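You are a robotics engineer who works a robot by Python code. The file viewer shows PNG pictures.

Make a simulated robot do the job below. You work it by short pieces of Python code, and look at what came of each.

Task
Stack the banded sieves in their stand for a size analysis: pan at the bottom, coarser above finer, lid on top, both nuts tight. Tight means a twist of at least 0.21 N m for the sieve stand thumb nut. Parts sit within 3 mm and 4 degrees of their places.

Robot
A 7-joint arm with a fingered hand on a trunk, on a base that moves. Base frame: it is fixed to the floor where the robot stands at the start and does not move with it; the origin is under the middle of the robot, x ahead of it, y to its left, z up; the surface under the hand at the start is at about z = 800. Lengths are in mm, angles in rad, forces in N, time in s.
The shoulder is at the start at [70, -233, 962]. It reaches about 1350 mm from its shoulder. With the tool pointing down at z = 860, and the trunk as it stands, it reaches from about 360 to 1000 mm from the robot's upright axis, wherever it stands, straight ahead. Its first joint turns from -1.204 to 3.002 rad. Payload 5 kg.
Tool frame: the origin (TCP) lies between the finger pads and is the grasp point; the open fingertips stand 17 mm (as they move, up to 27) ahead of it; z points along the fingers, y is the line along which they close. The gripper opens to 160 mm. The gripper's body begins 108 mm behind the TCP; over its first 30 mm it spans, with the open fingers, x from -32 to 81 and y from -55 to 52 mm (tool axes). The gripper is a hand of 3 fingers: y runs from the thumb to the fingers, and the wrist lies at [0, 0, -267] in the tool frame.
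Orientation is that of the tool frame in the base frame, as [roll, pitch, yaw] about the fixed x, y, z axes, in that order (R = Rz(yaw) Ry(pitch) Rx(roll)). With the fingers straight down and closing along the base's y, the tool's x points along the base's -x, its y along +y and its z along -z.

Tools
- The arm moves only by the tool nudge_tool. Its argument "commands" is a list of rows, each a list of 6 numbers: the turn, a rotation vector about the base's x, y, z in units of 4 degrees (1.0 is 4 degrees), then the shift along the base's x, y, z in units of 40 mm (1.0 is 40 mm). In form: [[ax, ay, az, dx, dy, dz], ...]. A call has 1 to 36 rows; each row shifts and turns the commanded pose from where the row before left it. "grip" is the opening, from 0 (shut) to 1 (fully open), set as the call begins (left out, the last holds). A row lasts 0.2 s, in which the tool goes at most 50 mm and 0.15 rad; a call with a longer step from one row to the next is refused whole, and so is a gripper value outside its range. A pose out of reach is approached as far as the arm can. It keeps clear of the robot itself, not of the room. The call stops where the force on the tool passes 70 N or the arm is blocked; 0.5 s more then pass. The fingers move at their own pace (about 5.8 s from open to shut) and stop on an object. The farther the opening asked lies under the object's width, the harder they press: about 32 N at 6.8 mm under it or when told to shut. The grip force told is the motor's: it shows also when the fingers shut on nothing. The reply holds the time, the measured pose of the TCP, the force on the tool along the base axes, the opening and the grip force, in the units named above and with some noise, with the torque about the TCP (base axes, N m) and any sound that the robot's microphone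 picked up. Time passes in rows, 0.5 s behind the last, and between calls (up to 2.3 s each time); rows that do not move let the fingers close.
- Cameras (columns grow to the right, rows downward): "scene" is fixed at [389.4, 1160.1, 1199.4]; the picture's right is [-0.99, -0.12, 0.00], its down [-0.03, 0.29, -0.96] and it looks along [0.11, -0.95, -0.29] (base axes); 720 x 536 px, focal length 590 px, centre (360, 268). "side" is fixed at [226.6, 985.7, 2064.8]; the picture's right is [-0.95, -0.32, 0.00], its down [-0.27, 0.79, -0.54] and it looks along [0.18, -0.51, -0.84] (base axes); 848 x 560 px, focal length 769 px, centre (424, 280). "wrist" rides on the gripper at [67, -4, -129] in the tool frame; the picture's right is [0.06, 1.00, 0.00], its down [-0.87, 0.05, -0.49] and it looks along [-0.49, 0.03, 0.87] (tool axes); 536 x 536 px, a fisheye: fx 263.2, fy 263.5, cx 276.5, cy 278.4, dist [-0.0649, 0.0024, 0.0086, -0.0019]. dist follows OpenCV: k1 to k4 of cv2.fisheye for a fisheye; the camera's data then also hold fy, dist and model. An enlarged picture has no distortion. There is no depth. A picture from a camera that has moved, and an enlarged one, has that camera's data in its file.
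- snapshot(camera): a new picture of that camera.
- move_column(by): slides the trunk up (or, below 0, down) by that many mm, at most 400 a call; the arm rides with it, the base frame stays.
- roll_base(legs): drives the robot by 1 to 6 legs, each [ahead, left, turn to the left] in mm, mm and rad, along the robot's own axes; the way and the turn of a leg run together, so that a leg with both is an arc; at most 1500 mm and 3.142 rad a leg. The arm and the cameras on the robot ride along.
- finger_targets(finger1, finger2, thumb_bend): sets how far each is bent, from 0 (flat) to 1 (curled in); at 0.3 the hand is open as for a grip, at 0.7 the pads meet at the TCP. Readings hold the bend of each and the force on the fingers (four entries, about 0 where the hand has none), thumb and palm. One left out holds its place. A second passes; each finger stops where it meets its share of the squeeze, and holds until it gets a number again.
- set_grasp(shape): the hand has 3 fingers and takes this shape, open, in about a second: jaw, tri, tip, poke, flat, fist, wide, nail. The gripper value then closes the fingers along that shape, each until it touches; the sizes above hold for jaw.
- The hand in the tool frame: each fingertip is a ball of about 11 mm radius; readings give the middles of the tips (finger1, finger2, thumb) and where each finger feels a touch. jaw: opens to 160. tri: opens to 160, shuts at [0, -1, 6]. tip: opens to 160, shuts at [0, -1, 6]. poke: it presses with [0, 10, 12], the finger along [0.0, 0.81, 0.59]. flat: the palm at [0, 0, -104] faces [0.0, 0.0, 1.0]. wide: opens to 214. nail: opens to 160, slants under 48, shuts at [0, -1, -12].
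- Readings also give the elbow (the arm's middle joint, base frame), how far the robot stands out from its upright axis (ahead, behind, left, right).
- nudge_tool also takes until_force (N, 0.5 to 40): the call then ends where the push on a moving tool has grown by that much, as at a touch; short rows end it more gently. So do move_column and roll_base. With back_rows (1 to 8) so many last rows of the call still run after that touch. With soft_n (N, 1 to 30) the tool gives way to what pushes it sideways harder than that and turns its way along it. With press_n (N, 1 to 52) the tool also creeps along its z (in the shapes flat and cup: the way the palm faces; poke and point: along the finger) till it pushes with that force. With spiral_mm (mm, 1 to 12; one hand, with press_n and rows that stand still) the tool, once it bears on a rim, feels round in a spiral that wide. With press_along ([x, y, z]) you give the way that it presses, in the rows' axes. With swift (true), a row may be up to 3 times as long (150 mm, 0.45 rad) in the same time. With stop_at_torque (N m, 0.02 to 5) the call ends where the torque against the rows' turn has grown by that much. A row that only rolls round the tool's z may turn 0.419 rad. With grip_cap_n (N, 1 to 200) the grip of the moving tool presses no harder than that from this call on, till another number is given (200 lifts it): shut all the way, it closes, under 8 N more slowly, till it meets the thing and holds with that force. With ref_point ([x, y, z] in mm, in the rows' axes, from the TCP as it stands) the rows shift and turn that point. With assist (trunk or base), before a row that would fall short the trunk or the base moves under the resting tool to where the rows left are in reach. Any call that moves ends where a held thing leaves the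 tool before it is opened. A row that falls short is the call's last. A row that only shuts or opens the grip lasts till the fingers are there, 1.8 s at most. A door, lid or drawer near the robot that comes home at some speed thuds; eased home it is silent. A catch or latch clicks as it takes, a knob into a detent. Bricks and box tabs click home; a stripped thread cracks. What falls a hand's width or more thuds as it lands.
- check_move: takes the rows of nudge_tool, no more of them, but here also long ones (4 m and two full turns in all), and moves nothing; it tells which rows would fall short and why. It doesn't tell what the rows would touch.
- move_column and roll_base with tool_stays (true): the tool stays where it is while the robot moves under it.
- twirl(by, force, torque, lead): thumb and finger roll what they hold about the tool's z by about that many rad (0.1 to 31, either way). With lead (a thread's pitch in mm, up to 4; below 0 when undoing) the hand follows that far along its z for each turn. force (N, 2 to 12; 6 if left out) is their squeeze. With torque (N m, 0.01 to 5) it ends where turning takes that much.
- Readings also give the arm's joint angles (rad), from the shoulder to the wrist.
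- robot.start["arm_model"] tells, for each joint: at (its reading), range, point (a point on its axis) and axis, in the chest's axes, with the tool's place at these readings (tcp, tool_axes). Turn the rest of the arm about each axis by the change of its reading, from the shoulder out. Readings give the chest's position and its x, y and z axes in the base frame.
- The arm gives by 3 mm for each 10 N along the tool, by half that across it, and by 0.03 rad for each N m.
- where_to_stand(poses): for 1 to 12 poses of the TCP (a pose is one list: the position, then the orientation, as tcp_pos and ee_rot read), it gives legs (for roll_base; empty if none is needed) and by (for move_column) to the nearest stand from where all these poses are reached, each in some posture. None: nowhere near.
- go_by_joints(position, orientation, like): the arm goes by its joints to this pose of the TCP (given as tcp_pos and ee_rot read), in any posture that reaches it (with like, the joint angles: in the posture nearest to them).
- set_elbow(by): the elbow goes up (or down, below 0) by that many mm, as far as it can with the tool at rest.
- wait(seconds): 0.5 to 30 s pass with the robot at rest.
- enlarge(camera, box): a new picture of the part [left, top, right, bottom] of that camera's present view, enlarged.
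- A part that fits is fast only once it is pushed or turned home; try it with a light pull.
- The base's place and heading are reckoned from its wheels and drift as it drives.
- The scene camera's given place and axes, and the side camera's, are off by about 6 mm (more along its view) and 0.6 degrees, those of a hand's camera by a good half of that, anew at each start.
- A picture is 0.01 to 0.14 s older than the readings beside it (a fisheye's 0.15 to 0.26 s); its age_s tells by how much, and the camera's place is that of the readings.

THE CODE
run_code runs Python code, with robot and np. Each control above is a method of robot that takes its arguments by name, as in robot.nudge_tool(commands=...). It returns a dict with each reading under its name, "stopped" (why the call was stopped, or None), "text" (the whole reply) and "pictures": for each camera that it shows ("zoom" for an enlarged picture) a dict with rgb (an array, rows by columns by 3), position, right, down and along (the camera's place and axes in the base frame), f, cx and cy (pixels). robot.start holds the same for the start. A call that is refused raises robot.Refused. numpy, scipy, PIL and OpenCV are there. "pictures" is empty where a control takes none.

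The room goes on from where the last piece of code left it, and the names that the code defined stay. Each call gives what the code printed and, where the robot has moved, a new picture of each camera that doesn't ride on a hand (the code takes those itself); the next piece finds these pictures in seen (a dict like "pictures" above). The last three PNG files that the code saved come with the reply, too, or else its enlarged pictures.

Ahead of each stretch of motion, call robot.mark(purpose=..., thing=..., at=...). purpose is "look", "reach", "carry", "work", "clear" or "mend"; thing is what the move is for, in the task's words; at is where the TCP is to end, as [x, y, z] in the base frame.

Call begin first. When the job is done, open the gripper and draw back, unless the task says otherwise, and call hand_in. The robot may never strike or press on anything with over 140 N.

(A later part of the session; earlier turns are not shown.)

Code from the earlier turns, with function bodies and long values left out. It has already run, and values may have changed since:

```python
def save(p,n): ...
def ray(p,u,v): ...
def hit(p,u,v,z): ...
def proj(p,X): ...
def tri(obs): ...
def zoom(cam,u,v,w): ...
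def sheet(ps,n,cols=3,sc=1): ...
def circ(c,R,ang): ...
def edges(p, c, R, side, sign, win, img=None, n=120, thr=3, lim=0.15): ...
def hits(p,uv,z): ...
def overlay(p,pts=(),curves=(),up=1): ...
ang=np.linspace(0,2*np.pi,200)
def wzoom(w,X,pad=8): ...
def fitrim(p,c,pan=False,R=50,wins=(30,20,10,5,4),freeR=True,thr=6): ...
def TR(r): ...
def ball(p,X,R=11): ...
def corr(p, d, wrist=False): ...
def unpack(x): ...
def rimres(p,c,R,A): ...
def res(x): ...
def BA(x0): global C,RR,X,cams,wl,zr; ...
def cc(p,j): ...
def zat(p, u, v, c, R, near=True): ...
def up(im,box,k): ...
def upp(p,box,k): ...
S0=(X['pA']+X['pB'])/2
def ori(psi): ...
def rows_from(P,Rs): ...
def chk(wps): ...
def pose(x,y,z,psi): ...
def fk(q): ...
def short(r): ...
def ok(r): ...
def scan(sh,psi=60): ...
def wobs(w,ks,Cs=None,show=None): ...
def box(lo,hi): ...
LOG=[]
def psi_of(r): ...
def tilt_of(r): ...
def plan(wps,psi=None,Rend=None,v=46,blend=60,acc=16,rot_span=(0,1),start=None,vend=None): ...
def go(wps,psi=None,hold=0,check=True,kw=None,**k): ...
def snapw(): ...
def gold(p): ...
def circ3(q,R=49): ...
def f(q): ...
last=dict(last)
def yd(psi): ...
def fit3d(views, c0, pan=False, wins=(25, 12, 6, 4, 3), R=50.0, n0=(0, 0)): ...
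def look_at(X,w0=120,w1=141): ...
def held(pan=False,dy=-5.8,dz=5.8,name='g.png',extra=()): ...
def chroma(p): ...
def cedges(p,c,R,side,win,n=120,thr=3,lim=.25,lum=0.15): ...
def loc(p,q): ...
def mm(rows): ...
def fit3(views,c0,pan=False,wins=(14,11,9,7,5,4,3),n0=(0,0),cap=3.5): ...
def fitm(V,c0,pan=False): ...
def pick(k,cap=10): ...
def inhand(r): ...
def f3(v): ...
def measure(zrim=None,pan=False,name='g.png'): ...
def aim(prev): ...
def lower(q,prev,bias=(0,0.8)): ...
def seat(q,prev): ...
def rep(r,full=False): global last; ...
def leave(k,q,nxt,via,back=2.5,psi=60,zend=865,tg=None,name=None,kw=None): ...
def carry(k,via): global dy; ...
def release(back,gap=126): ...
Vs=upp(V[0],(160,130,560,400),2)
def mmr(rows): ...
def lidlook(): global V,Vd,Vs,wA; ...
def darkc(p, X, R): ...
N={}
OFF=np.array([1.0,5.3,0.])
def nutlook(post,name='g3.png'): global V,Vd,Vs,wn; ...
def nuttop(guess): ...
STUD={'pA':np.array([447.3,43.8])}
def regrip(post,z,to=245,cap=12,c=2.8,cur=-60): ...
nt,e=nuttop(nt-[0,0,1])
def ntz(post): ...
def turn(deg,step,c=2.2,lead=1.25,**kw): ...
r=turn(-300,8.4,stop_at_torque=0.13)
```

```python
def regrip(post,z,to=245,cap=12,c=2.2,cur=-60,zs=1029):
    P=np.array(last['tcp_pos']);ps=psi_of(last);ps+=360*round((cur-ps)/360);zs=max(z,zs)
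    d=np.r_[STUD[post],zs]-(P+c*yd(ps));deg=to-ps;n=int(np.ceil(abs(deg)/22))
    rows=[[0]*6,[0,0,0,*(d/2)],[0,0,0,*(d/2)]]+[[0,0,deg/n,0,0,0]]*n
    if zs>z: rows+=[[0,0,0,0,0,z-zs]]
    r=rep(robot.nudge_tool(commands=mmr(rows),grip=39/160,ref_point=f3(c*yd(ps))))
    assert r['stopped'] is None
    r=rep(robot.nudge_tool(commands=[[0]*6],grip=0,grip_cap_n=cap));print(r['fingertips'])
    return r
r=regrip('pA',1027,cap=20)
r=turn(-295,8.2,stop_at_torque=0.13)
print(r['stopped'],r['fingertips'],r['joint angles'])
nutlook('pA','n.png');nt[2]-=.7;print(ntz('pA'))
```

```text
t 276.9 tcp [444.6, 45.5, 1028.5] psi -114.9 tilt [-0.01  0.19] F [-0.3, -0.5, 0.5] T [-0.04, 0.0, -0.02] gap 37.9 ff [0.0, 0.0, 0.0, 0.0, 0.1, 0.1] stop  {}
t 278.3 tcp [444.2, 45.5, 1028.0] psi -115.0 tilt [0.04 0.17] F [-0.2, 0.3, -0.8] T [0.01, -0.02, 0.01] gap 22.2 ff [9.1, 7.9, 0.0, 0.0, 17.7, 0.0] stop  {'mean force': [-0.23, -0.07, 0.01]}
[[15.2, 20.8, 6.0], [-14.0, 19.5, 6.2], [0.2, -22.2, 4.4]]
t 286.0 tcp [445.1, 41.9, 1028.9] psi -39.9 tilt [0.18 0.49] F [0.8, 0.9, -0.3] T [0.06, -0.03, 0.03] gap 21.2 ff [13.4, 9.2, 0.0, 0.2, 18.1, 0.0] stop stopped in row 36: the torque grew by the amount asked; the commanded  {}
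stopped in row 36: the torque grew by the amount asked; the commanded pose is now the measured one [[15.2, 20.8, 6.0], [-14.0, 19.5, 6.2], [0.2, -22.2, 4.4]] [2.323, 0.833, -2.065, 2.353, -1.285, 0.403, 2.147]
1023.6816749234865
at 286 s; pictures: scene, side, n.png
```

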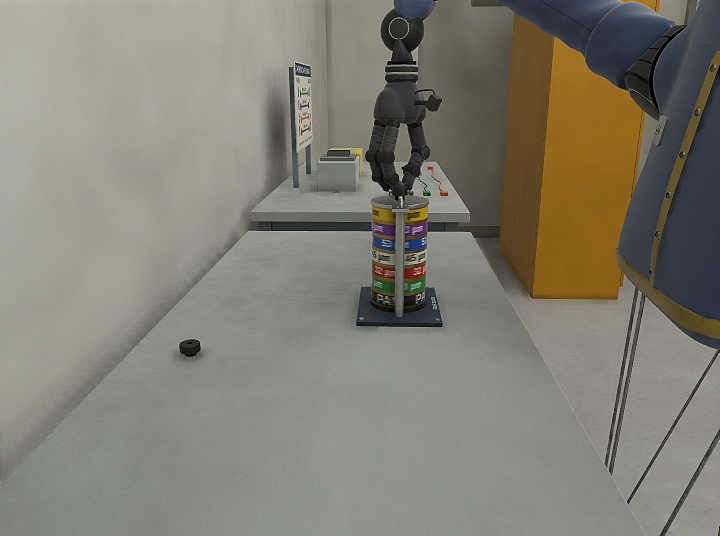

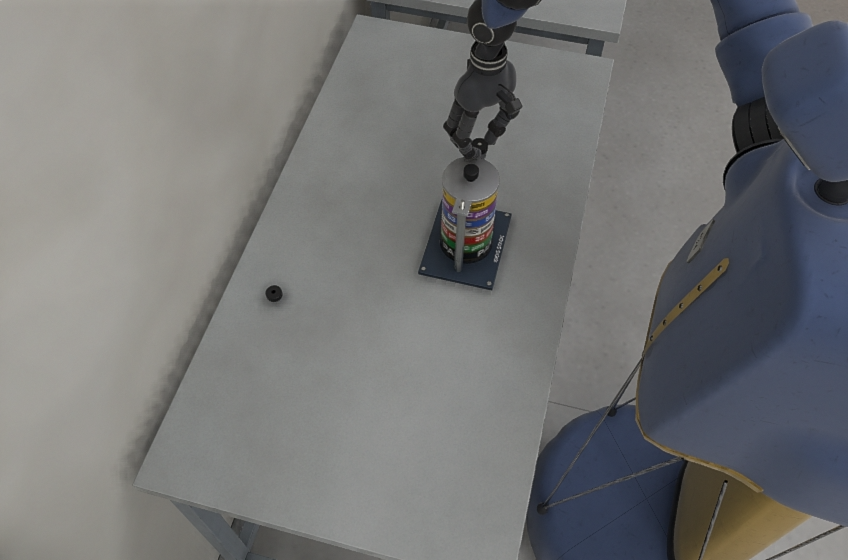

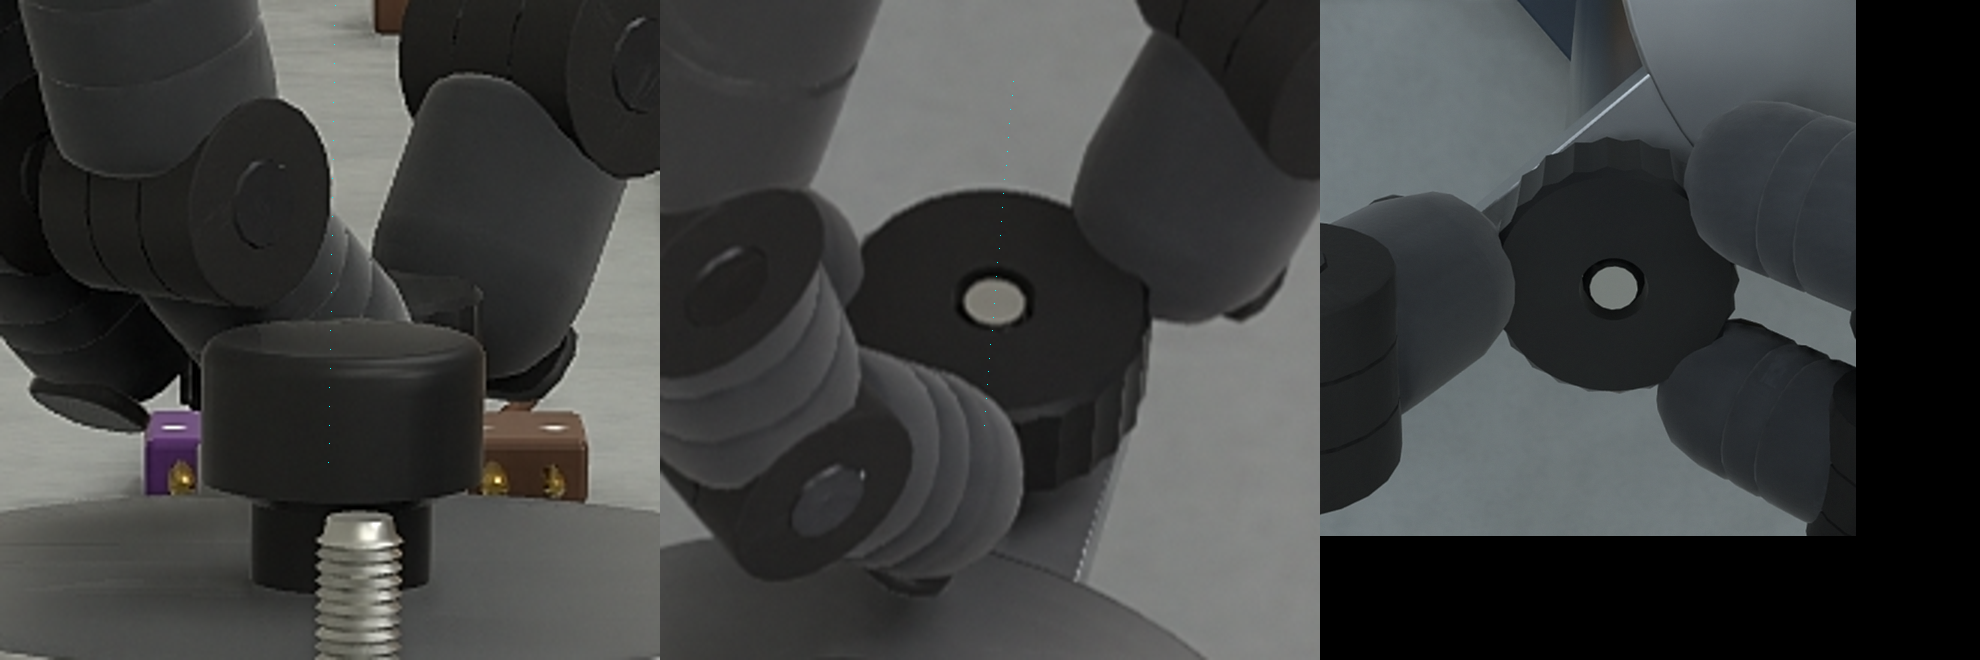

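```python
print(last.get('touch'),last["joints allow a turn about the tool's z of"])
def tighten(target=0.31,step=6,nmax=6):
    for i in range(nmax):
        t0=last['torque'][2]
        r=turn(-step,1.5,lead=0,stop_at_torque=max(0.42-t0,0.1));print('    touch',r.get('touch'))
        if r['torque'][2]>=target or r['stopped']: break
    return r
r=tighten()
nutlook('pA','n.png')
```

```text
[[11.1, 15.0, 6.4], [-8.7, 15.0, 6.2], [1.3, -13.1, 4.6]] [0.873, -5.061]
t 287.1 tcp [444.8, 42.1, 1028.9] psi -45.2 tilt [0.07 0.63] F [0.4, -2.2, 1.0] T [0.02, -0.04, 0.23] gap 21.2 ff [14.3, 7.8, 0.1, 0.0, 20.2, 0.1] stop  {}
    touch [[9.4, 14.8, 6.1], [-9.4, 14.8, 5.4], [1.4, -12.9, 4.5]]
t 288.1 tcp [444.6, 42.4, 1029.0] psi -51.4 tilt [0.21 0.53] F [1.5, -0.8, -0.6] T [0.01, -0.01, 0.31] gap 20.9 ff [14.6, 7.0, 0.0, 0.0, 18.9, 0.0] stop  {}
    touch [[9.8, 15.1, 6.6], [-9.2, 15.3, 5.9], [2.3, -13.5, 4.7]]
at 288 s; pictures: scene, side, n.png
```

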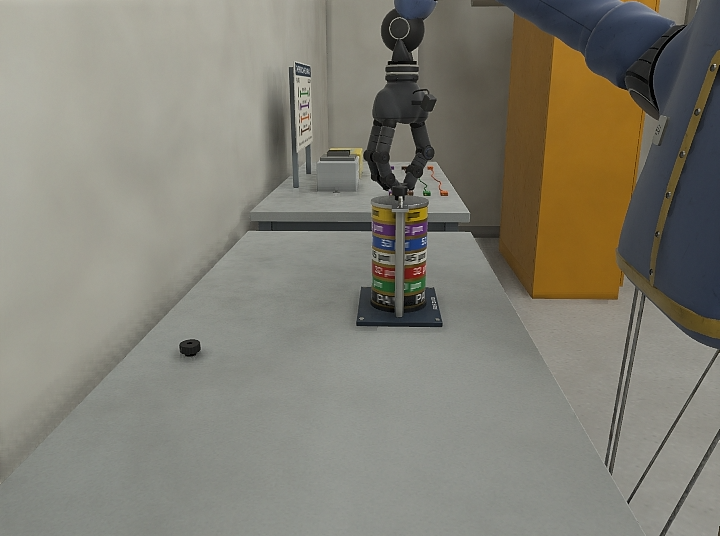

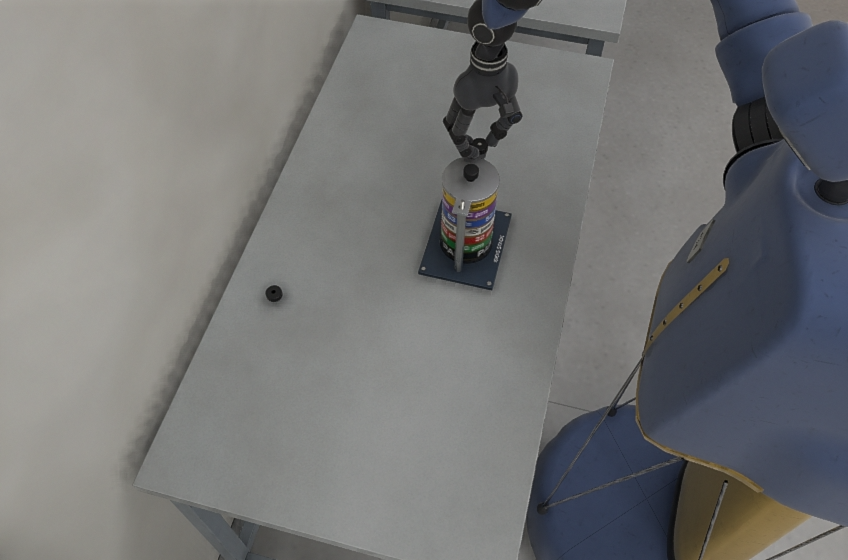

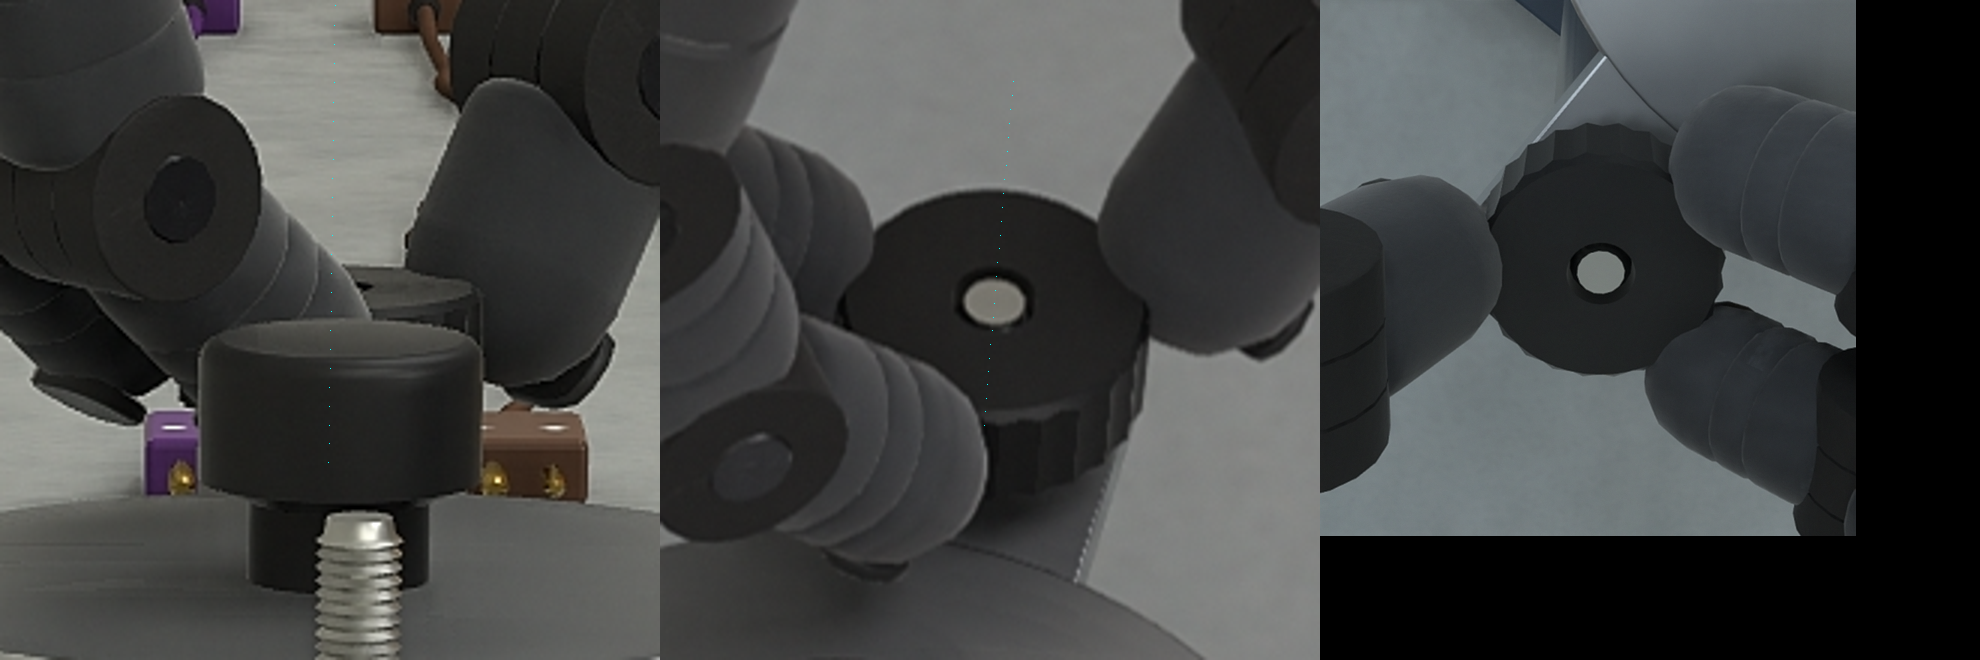

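```python
r=turn(-3,1.5,lead=0,stop_at_torque=0.15)
r=rep(robot.wait(seconds=0.5))
```

```text
t 288.6 tcp [444.8, 41.9, 1028.9] psi -53.9 tilt [0.09 0.71] F [0.8, -0.1, 0.8] T [0.0, 0.01, 0.35] gap 20.7 ff [15.8, 6.7, 0.1, 0.0, 18.7, 0.0] stop  {}
t 289.1 tcp [444.8, 41.9, 1028.9] psi -54.0 tilt [0.05 0.67] F [0.9, 1.2, 0.4] T [-0.01, 0.02, 0.32] gap 20.7 ff [16.2, 6.7, 0.0, 0.0, 18.5, 0.0] stop  {'mean force': [0.12, 0.91, 0.28]}
at 289 s; pictures: scene, side
```

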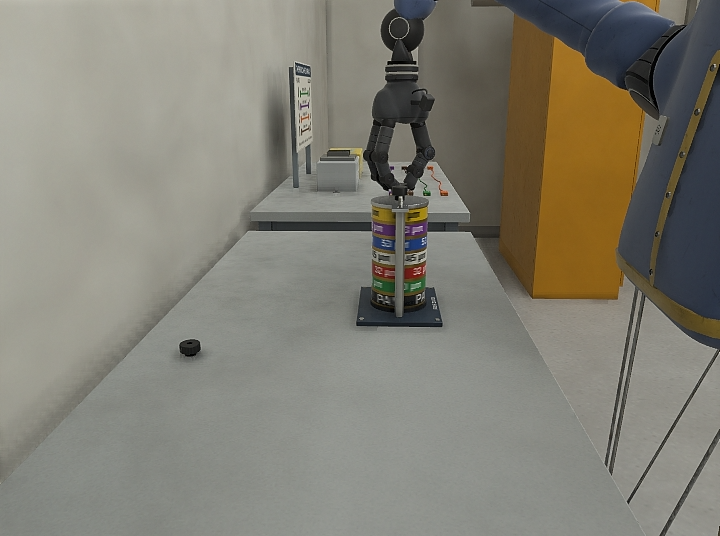

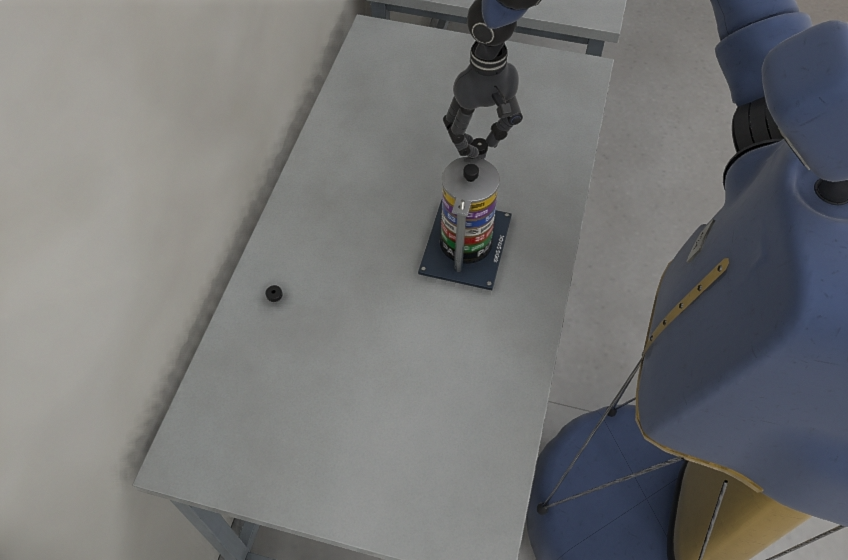

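```python
P=np.array(last['tcp_pos'])
robot.mark(purpose='clear',thing='thumb nut',at=f3(P+[0,0,35]))
r=rep(robot.nudge_tool(commands=[[0]*6],grip=39/160));assert max(r['finger forces'])<.5
P=np.array(last['tcp_pos']);tg=N['n2']+OFF
robot.mark(purpose='reach',thing='second thumb nut',at=f3([tg[0],tg[1],821]))
r=go([[P[0],P[1],1080],[570,165,1065],[tg[0],tg[1],905],[tg[0],tg[1],850]],95,blend=[25,70,35],acc=12,hold=1,rot_span=(.08,.95),kw=dict(grip=54/160))
w=snapw();wn=cc(wzoom(cc(w,2),circ(tg,40,ang),3),2);nw=hit(wn,*darkc(wn,tg,10),818);print(nw,nw-N['n2'],r['joint angles'])
V=look_at(np.r_[S0[:2],995])
sheet([V[0],V[1],overlay(wn,[],[circ(tg,15.5,ang)])],'n.png',3,.8)
```

```text
t 290.3 tcp [444.8, 42.2, 1029.2] psi -54.5 tilt [0.01 0.64] F [0.0, 0.4, -0.8] T [0.0, 0.0, 0.01] gap 40.0 ff [0.1, 0.1, 0.0, 0.1, 0.0, 0.1] stop  {'mean force': [0.03, 0.89, -0.45]}
t 295.4 tcp [755.2, 350.2, 850.5] psi 94.8 tilt [-0.18  0.39] F [0.3, 0.8, -0.4] T [0.01, 0.01, 0.01] gap 54.4 ff [0.0, 0.0, 0.0, 0.0, 0.1, 0.1] stop  {}
[755.94 349.38 818.  ] [1.58 4.54 0.29] [1.951, 0.059, -2.248, 1.422, -0.963, 0.464, -0.276]
at 295 s; pictures: scene, side
```

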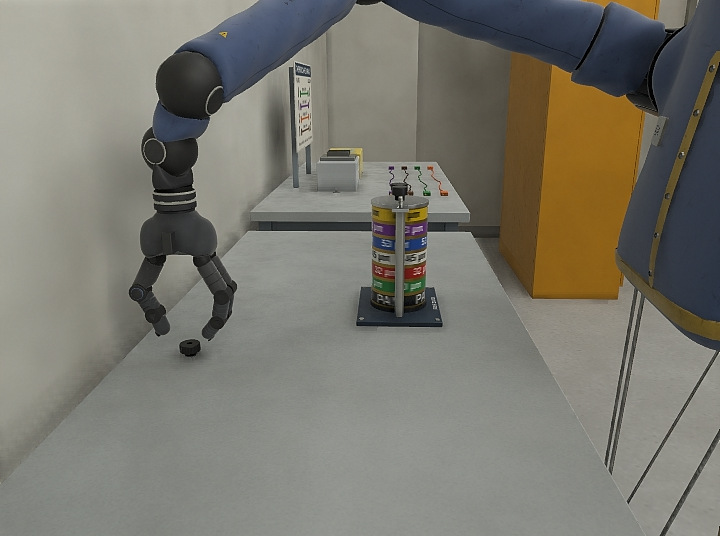

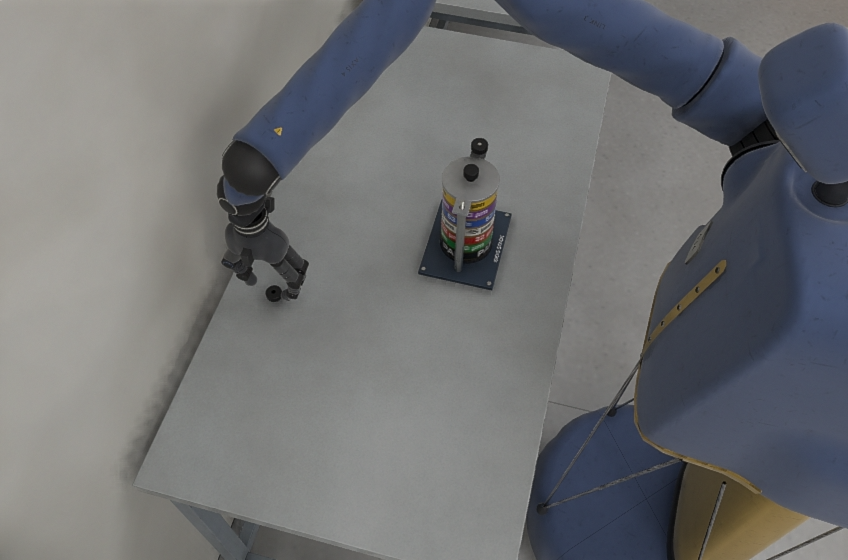

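```python
r=go([[757.3,349.7,821]],None,v=5,acc=5,kw=dict(until_force=2))
assert max(r['finger forces'])<0.5 and r['tcp_pos'][2]<823.5
r=rep(robot.nudge_tool(commands=[[0]*6],grip=0,grip_cap_n=12));print(r['fingertips'],r.get('touch'))
assert 17<r['finger_gap']<28
P=np.array(last['tcp_pos']);OFF=np.array([0.6,5.0,0.])
tg=X['pB']+OFF-2.6*yd(258)
robot.mark(purpose='carry',thing='second thumb nut',at=f3([tg[0],tg[1],1031]))
rows=[[0.]*6]*1+plan([P+[0,0,70],[560,240,1078],[tg[0],tg[1],1072],[tg[0],tg[1],1050]],258,blend=[50,70,16],acc=8,v=42,rot_span=(.17,.95))+[[0.]*6]
t=robot.check_move(commands=rows)['text'];assert t.startswith('every'),t
r=rep(robot.nudge_tool(commands=rows));print(r['fingertips'],r['joint angles'],r["joints allow a turn about the tool's z of"])
nutlook('pB','n.png');nt,e=nuttop(np.r_[X['pB'][:2],last['tcp_pos'][2]-(P[2]-818)]);print(nt,e,X['pB']-nt)
```

```text
t 297.1 tcp [757.0, 350.6, 820.1] psi 94.8 tilt [-0.08  0.51] F [0.1, -0.1, -0.1] T [0.0, -0.01, -0.01] gap 54.4 ff [0.1, 0.0, 0.1, 0.0, 0.1, 0.1] stop  {}
t 299.1 tcp [756.7, 350.8, 819.9] psi 94.8 tilt [-0.08  0.51] F [-0.6, -0.2, -0.3] T [-0.02, -0.02, -0.06] gap 24.3 ff [4.6, 4.5, 0.0, 0.0, 9.5, 0.1] stop  {'mean force': [0.05, -0.19, 0.16]}
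[[15.1, 22.8, 6.5], [-14.5, 24.3, 6.0], [-0.5, -20.6, 3.5]] [[10.2, 17.9, 5.8], [-8.7, 19.2, 5.2], [0.6, -11.6, 4.2]]
t 305.6 tcp [436.3, 180.4, 1050.3] psi -101.9 tilt [-0.38  0.31] F [0.3, -0.4, -0.6] T [0.01, 0.01, -0.03] gap 24.3 ff [4.7, 4.4, 0.1, 0.0, 9.8, 0.1] stop  {}
[[15.1, 22.8, 6.5], [-14.5, 24.3, 6.0], [-0.5, -20.6, 3.5]] [2.513, 0.464, -2.234, 2.327, -0.892, 0.496, -2.752] [5.76, -0.175]
[ 440.73  174.04 1048.85] [0.09, 0.09] [ -4.35   0.57 -25.91]
at 306 s; pictures: scene, side, n.png
```

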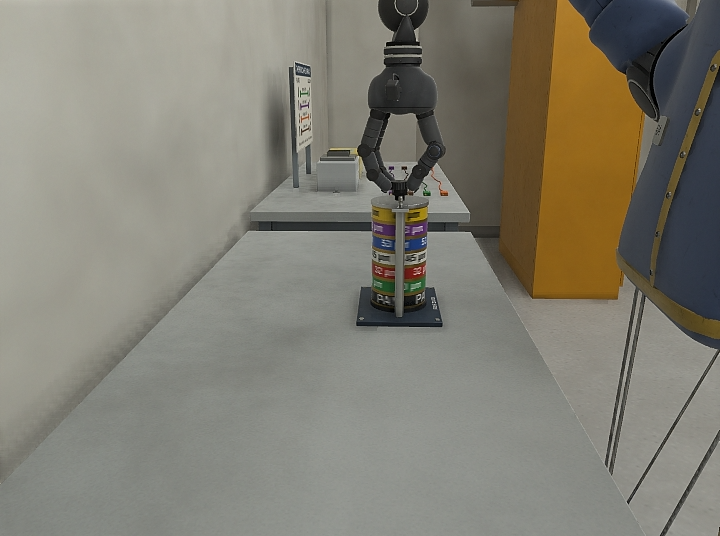

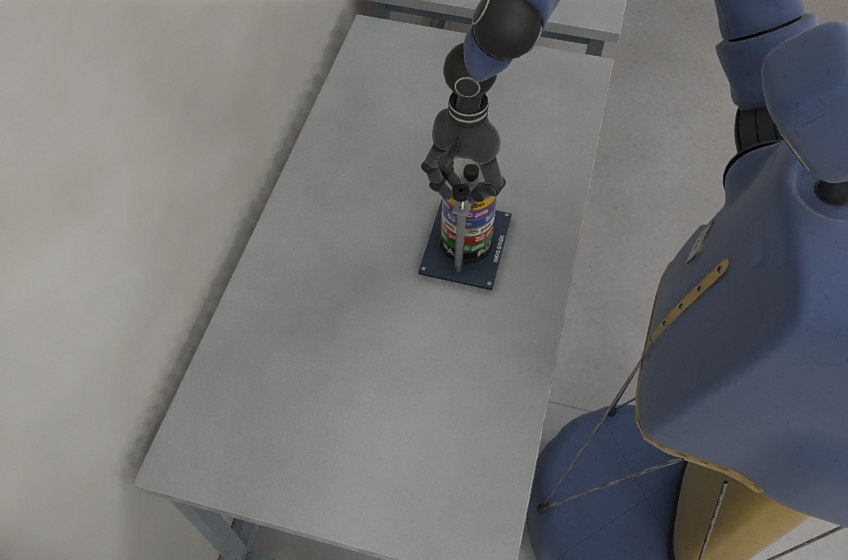

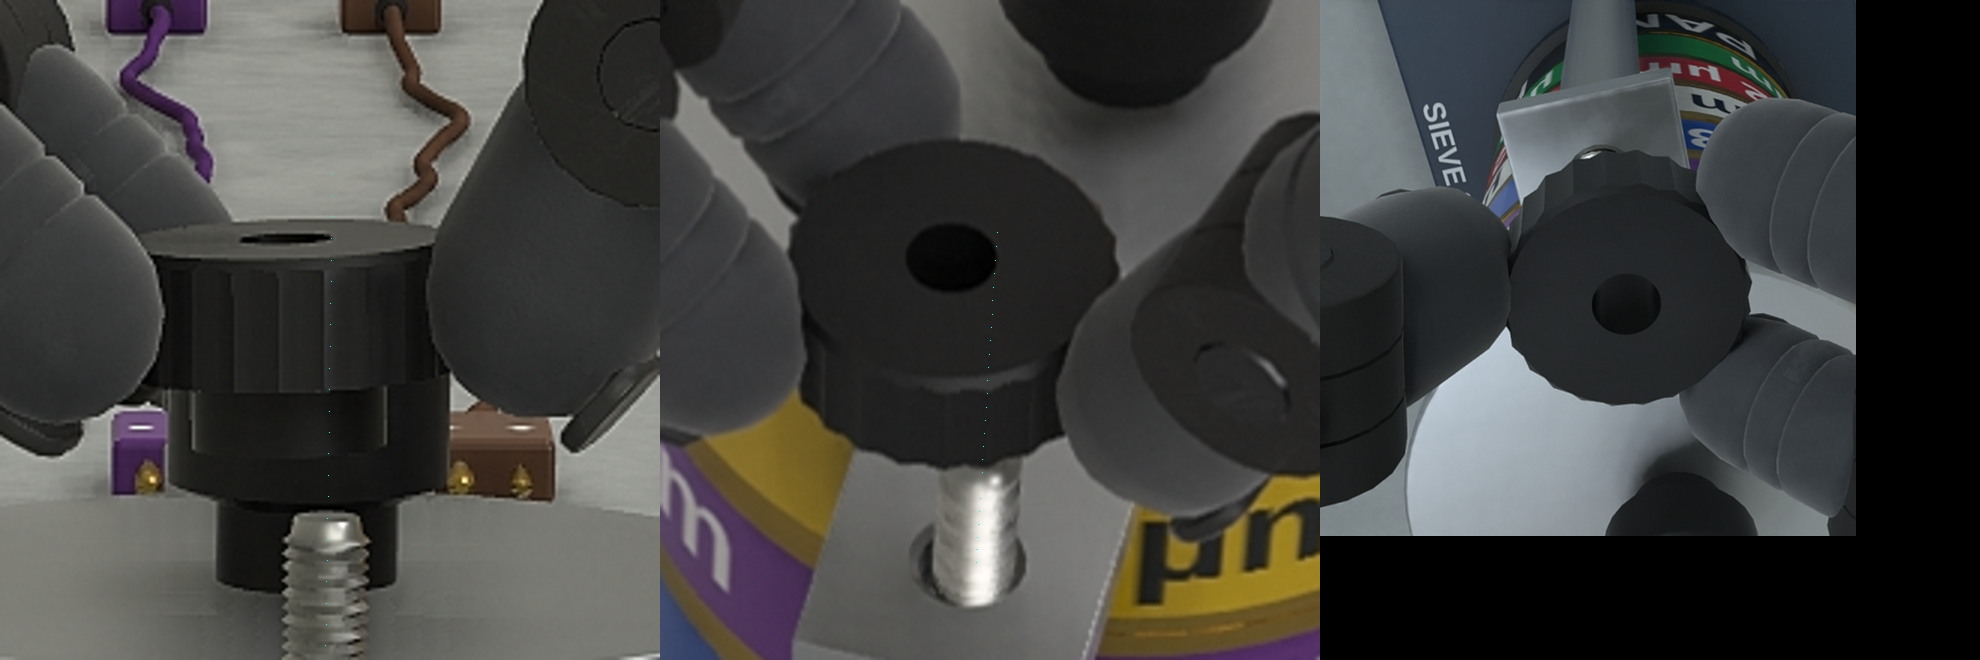

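```python
r=rep(robot.nudge_tool(commands=mm([[-1.9,.35,-1.7]]*2)))
nutlook('pB','n.png')
nt,e=nuttop(np.r_[X['pB'][:2],nt[2]-3.4]);d=X['pB']-nt+[.5,.1,0];print(nt,e,d)
assert np.linalg.norm(d[:2])<2.5
r=rep(robot.nudge_tool(commands=mm([[d[0],d[1],-.5]]+[[0,0,-1]]*20),until_force=3))
nutlook('pB','n.png');nt,e=nuttop(np.r_[X['pB'][:2],last['tcp_pos'][2]-2]);print(nt,e,X['pB']-nt,r['fingertips'])
```

```text
t 306.3 tcp [431.9, 180.6, 1046.3] psi -102.0 tilt [0.05 0.4 ] F [-1.0, -0.3, -0.5] T [-0.02, 0.01, 0.03] gap 22.1 ff [4.3, 4.8, 0.1, 0.1, 9.4, 0.0] stop  {}
[ 435.65  174.13 1044.24] [0.04, 0.04] [  1.23   0.58 -21.29]
t 310.5 tcp [433.2, 181.1, 1030.1] psi -102.0 tilt [0.05 0.4 ] F [-1.0, 1.1, -1.6] T [-0.03, 0.02, -0.02] gap 24.7 ff [5.0, 4.9, 0.0, 0.0, 10.7, 0.0] stop stopped in row 18: the force on the tool changed by as much as was ask {}
[ 436.63  173.91 1028.55] [0.12, 0.12] [-0.25  0.7  -5.61] [[14.4, 22.7, 5.5], [-14.9, 23.4, 5.1], [-0.1, -20.9, 4.1]]
at 310 s; pictures: scene, side, n.png
```

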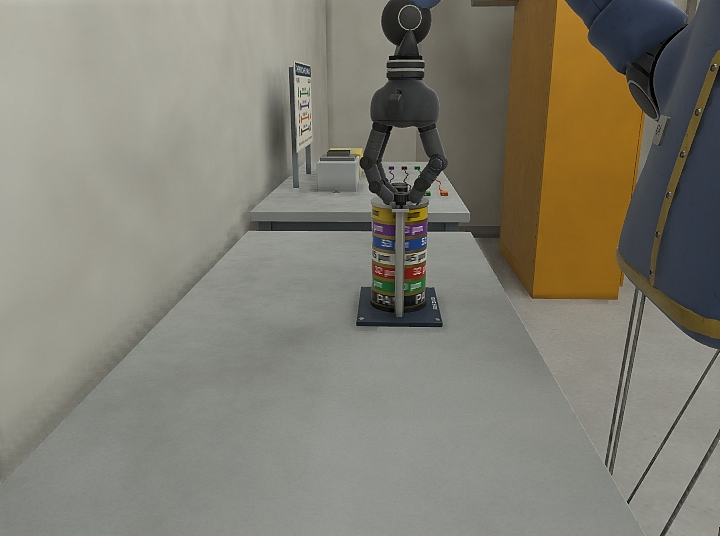

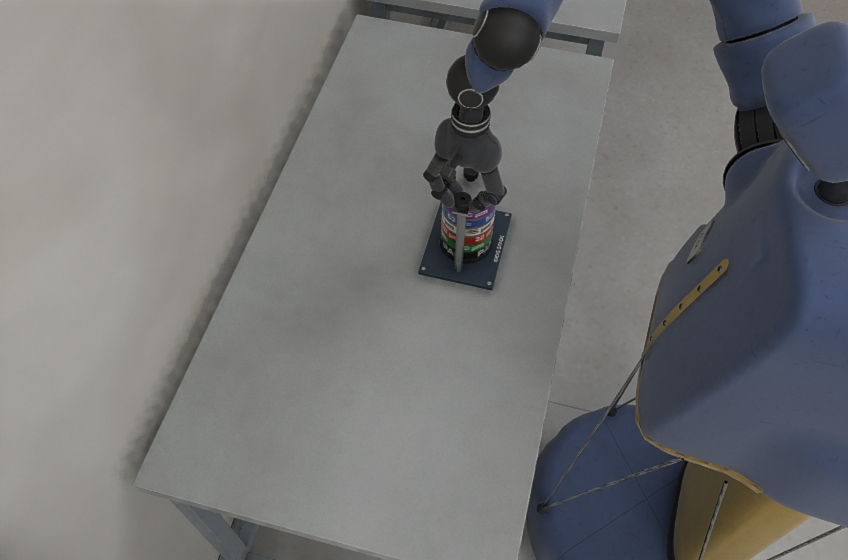

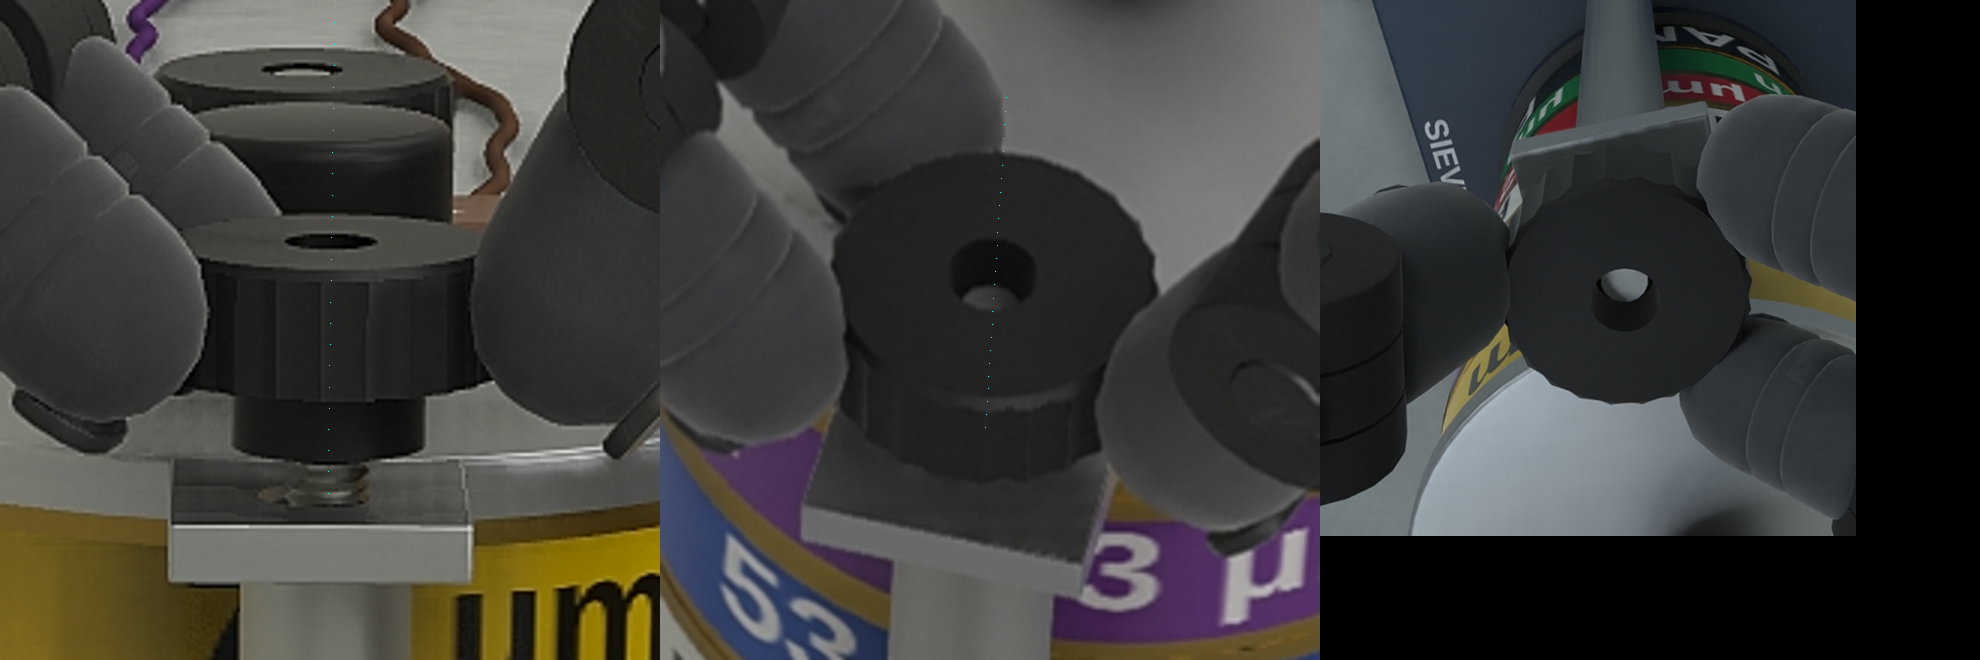

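```python
STUD['pB']=np.array([437.0,180.1])
robot.mark(purpose='work',thing='second thumb nut',at=[435.,180.,1027.])
r=turn(-312,13,c=3.5,lead=0,press_n=3,stop_at_torque=0.2)
nutlook('pB','n.png');nt[2]-=1;z1_=ntz('pB');print(z1_,r['joint angles'])
assert r['stopped'] is None and z1_<1028.1
for i in range(2):
    r=regrip('pB',1029.3,to=258,cur=-55)
    r=turn(-315,13.2,stop_at_torque=0.15)
    nutlook('pB','n.png');nt[2]-=1.1;print(ntz('pB'),r['joint angles'])
    assert r['stopped'] is None
```

```text
t 315.7 tcp [433.4, 177.7, 1029.3] psi -54.4 tilt [-0.37  0.37] F [-2.9, -1.1, 4.2] T [0.03, -0.03, 0.02] gap 23.3 ff [5.4, 4.5, 0.1, 0.0, 11.9, 0.0] stop  {}
1027.5835968760243 [2.203, 0.59, -1.883, 2.335, -1.241, 0.408, 2.681]
t 321.6 tcp [434.6, 182.2, 1028.2] psi -101.5 tilt [0.14 0.21] F [0.0, 0.0, 0.4] T [0.0, 0.0, 0.0] gap 39.3 ff [0.0, 0.1, 0.1, 0.0, 0.0, 0.0] stop  {}
t 323.1 tcp [435.5, 181.4, 1029.0] psi -101.7 tilt [-0.05  0.19] F [-2.5, 0.3, -0.4] T [-0.01, 0.0, 0.0] gap 22.2 ff [5.1, 4.4, 0.0, 0.1, 12.1, 0.0] stop  {'mean force': [-0.99, 0.18, 0.25]}
[[14.8, 20.6, 6.0], [-14.5, 22.6, 5.7], [-0.1, -22.4, 5.5]]
t 328.2 tcp [433.7, 179.5, 1026.0] psi -56.8 tilt [-0.31  0.21] F [-4.5, 0.9, -0.3] T [-0.01, 0.03, 0.06] gap 22.2 ff [6.1, 3.4, 0.1, 0.1, 13.1, 0.0] stop  {}
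1026.4544098549916 [2.194, 0.585, -1.878, 2.33, -1.25, 0.408, 2.719]
t 334.1 tcp [436.4, 181.1, 1030.9] psi -101.4 tilt [-0.08  0.37] F [-0.1, 1.2, -0.3] T [0.03, 0.02, 0.0] gap 37.8 ff [0.1, 0.0, 0.1, 0.0, 0.0, 0.0] stop  {}
t 335.5 tcp [436.1, 181.1, 1030.9] psi -101.6 tilt [0.01 0.23] F [-0.1, -0.4, 0.5] T [0.01, -0.02, 0.0] gap 21.0 ff [2.8, 4.3, 0.0, 0.0, 7.6, 0.0] stop  {'mean force': [-0.22, 0.07, 0.0]}
[[15.8, 19.6, 6.0], [-15.2, 18.5, 7.0], [0.6, -24.7, 4.8]]
t 340.7 tcp [436.5, 179.7, 1029.6] psi -56.7 tilt [-0.46  0.32] F [-4.5, 4.4, 0.4] T [0.0, 0.04, 0.03] gap 20.5 ff [7.5, 5.3, 0.1, 0.0, 12.1, 0.0] stop  {}
1025.412889533471 [2.19, 0.59, -1.868, 2.323, -1.258, 0.415, 2.709]
at 341 s; pictures: scene, side, n.png
```

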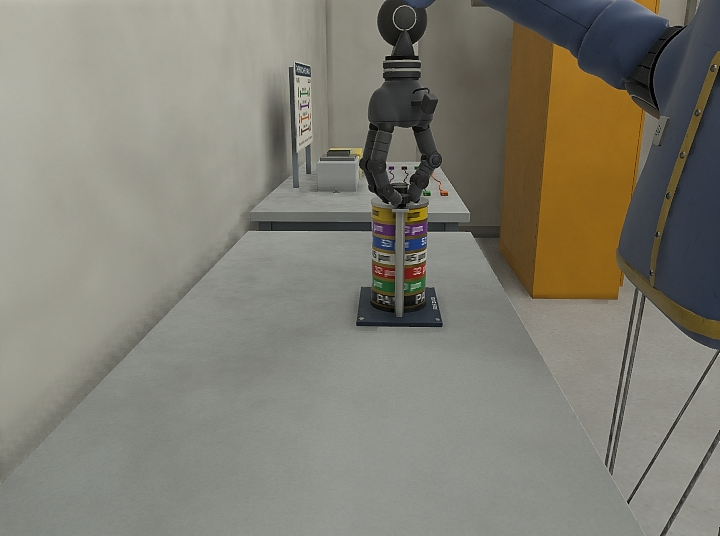

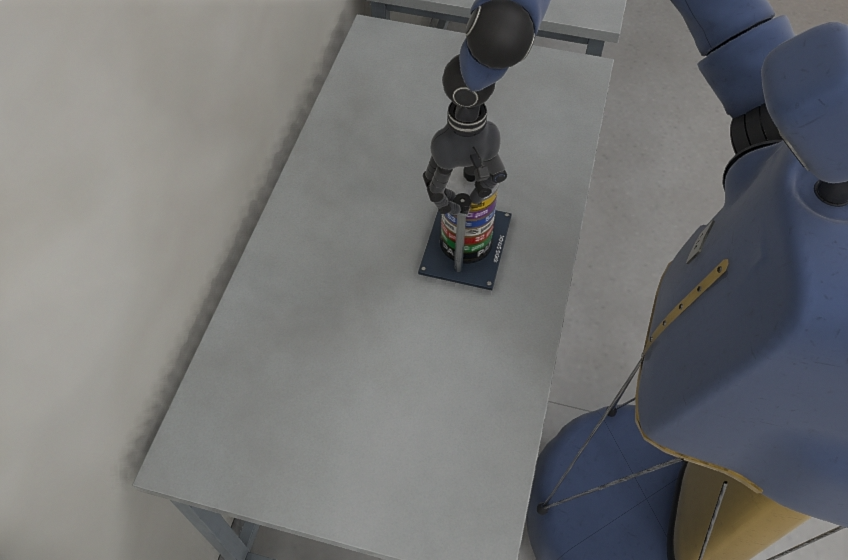

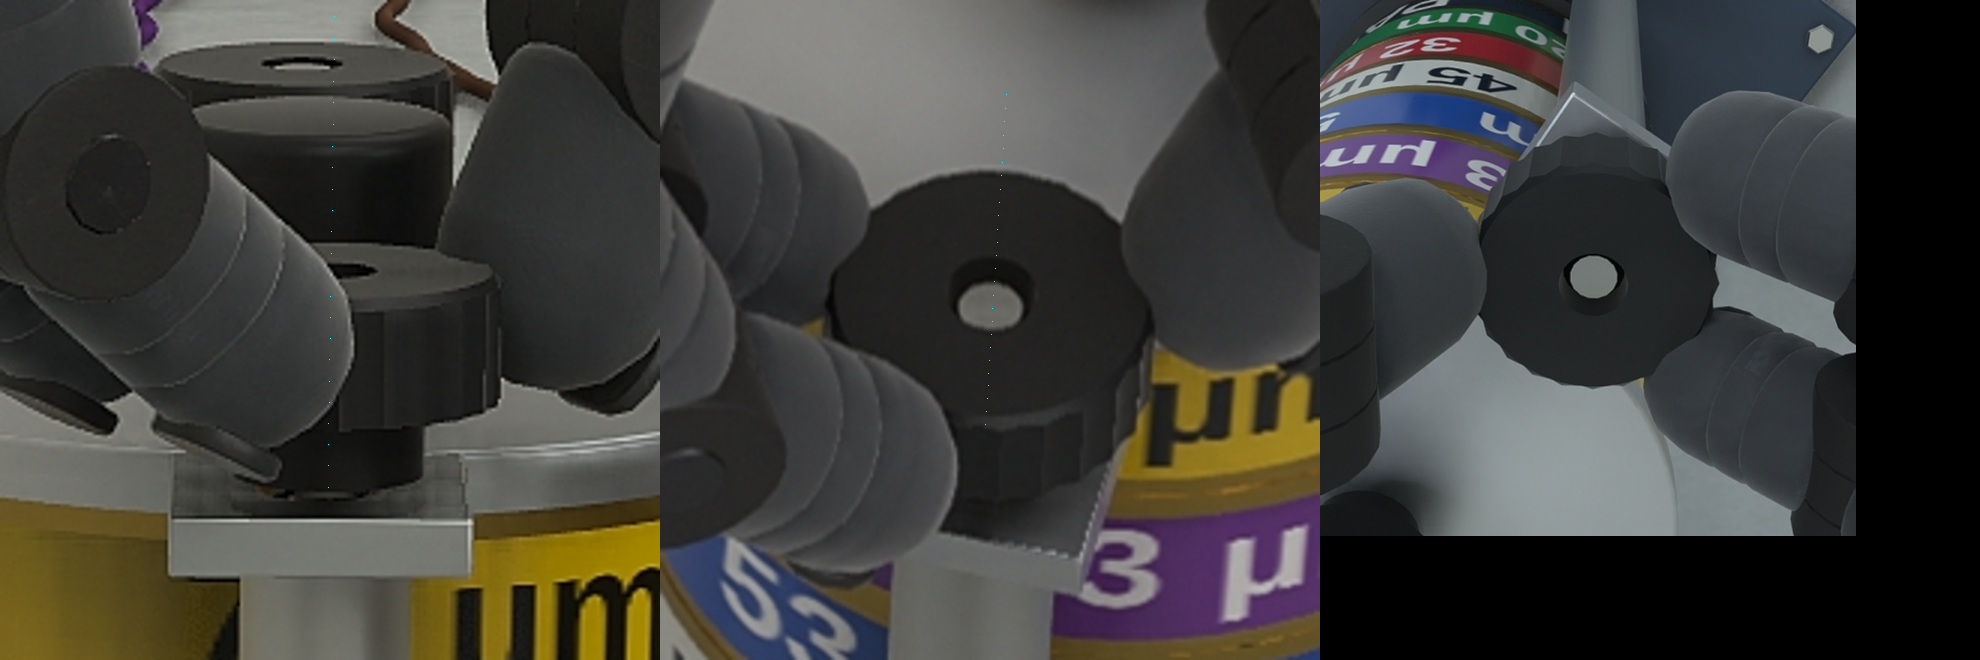

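```python
STUD['pB']=np.array([436.0,180.7])
r=regrip('pB',1028.5,to=258,cur=-55,zs=1028.5)
r=turn(-315,13.2,stop_at_torque=0.15)
nutlook('pB','n.png');nt[2]-=1.1;print(ntz('pB'),r['joint angles'])
assert r['stopped'] is None
r=regrip('pB',1027.2,to=258,cur=-55,cap=20,zs=1028.7)
r=turn(-270,7.5,stop_at_torque=0.13);print(r.get('touch'),r["joints allow a turn about the tool's z of"])
nutlook('pB','n.png')
```

```text
t 346.9 tcp [433.7, 181.5, 1029.7] psi -101.7 tilt [-0.22  0.22] F [0.2, -0.6, -0.3] T [-0.01, 0.03, -0.03] gap 38.3 ff [0.0, 0.0, 0.0, 0.0, 0.1, 0.0] stop  {}
t 348.3 tcp [434.0, 181.6, 1029.7] psi -101.8 tilt [-0.09  0.31] F [0.5, 0.0, -0.4] T [-0.08, -0.01, 0.01] gap 22.9 ff [3.2, 3.5, 0.0, 0.0, 6.5, 0.0] stop  {'mean force': [0.43, -0.07, 0.33]}
[[15.5, 20.9, 5.5], [-14.8, 21.9, 5.9], [-0.3, -22.9, 3.7]]
t 353.5 tcp [434.4, 178.9, 1028.7] psi -56.8 tilt [0.08 0.26] F [-1.5, 3.0, -0.6] T [0.01, 0.02, 0.04] gap 22.2 ff [5.7, 5.0, 0.0, 0.0, 10.3, 0.0] stop  {}
1024.3299448445473 [2.211, 0.586, -1.892, 2.335, -1.234, 0.407, 2.721]
t 358.4 tcp [434.3, 180.3, 1029.6] psi -101.6 tilt [-0.13  0.09] F [0.6, -0.7, 0.0] T [0.02, 0.03, -0.01] gap 38.8 ff [0.0, 0.1, 0.0, 0.0, 0.1, 0.1] stop  {}
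t 359.8 tcp [433.3, 180.9, 1028.4] psi -101.8 tilt [-0.09  0.02] F [0.6, 0.2, -0.1] T [-0.01, -0.04, -0.01] gap 21.9 ff [6.3, 7.7, 0.0, 0.0, 12.8, 0.0] stop  {'mean force': [0.54, 0.11, 0.1]}
[[14.8, 22.2, 6.4], [-14.6, 21.2, 5.0], [0.0, -22.0, 4.6]]
t 367.0 tcp [436.8, 177.9, 1027.9] psi 17.5 tilt [-0.26  0.07] F [-0.9, -0.6, 0.1] T [0.05, 0.04, 0.06] gap 21.2 ff [10.3, 10.5, 0.0, 0.1, 18.5, 0.0] stop stopped in row 33: the torque grew by the amount asked; the commanded  {}
[[8.9, 14.9, 5.3], [-10.1, 14.0, 6.2], [-1.1, -13.5, 4.0]] [1.571, -4.363]
at 367 s; pictures: scene, side, n.png
```

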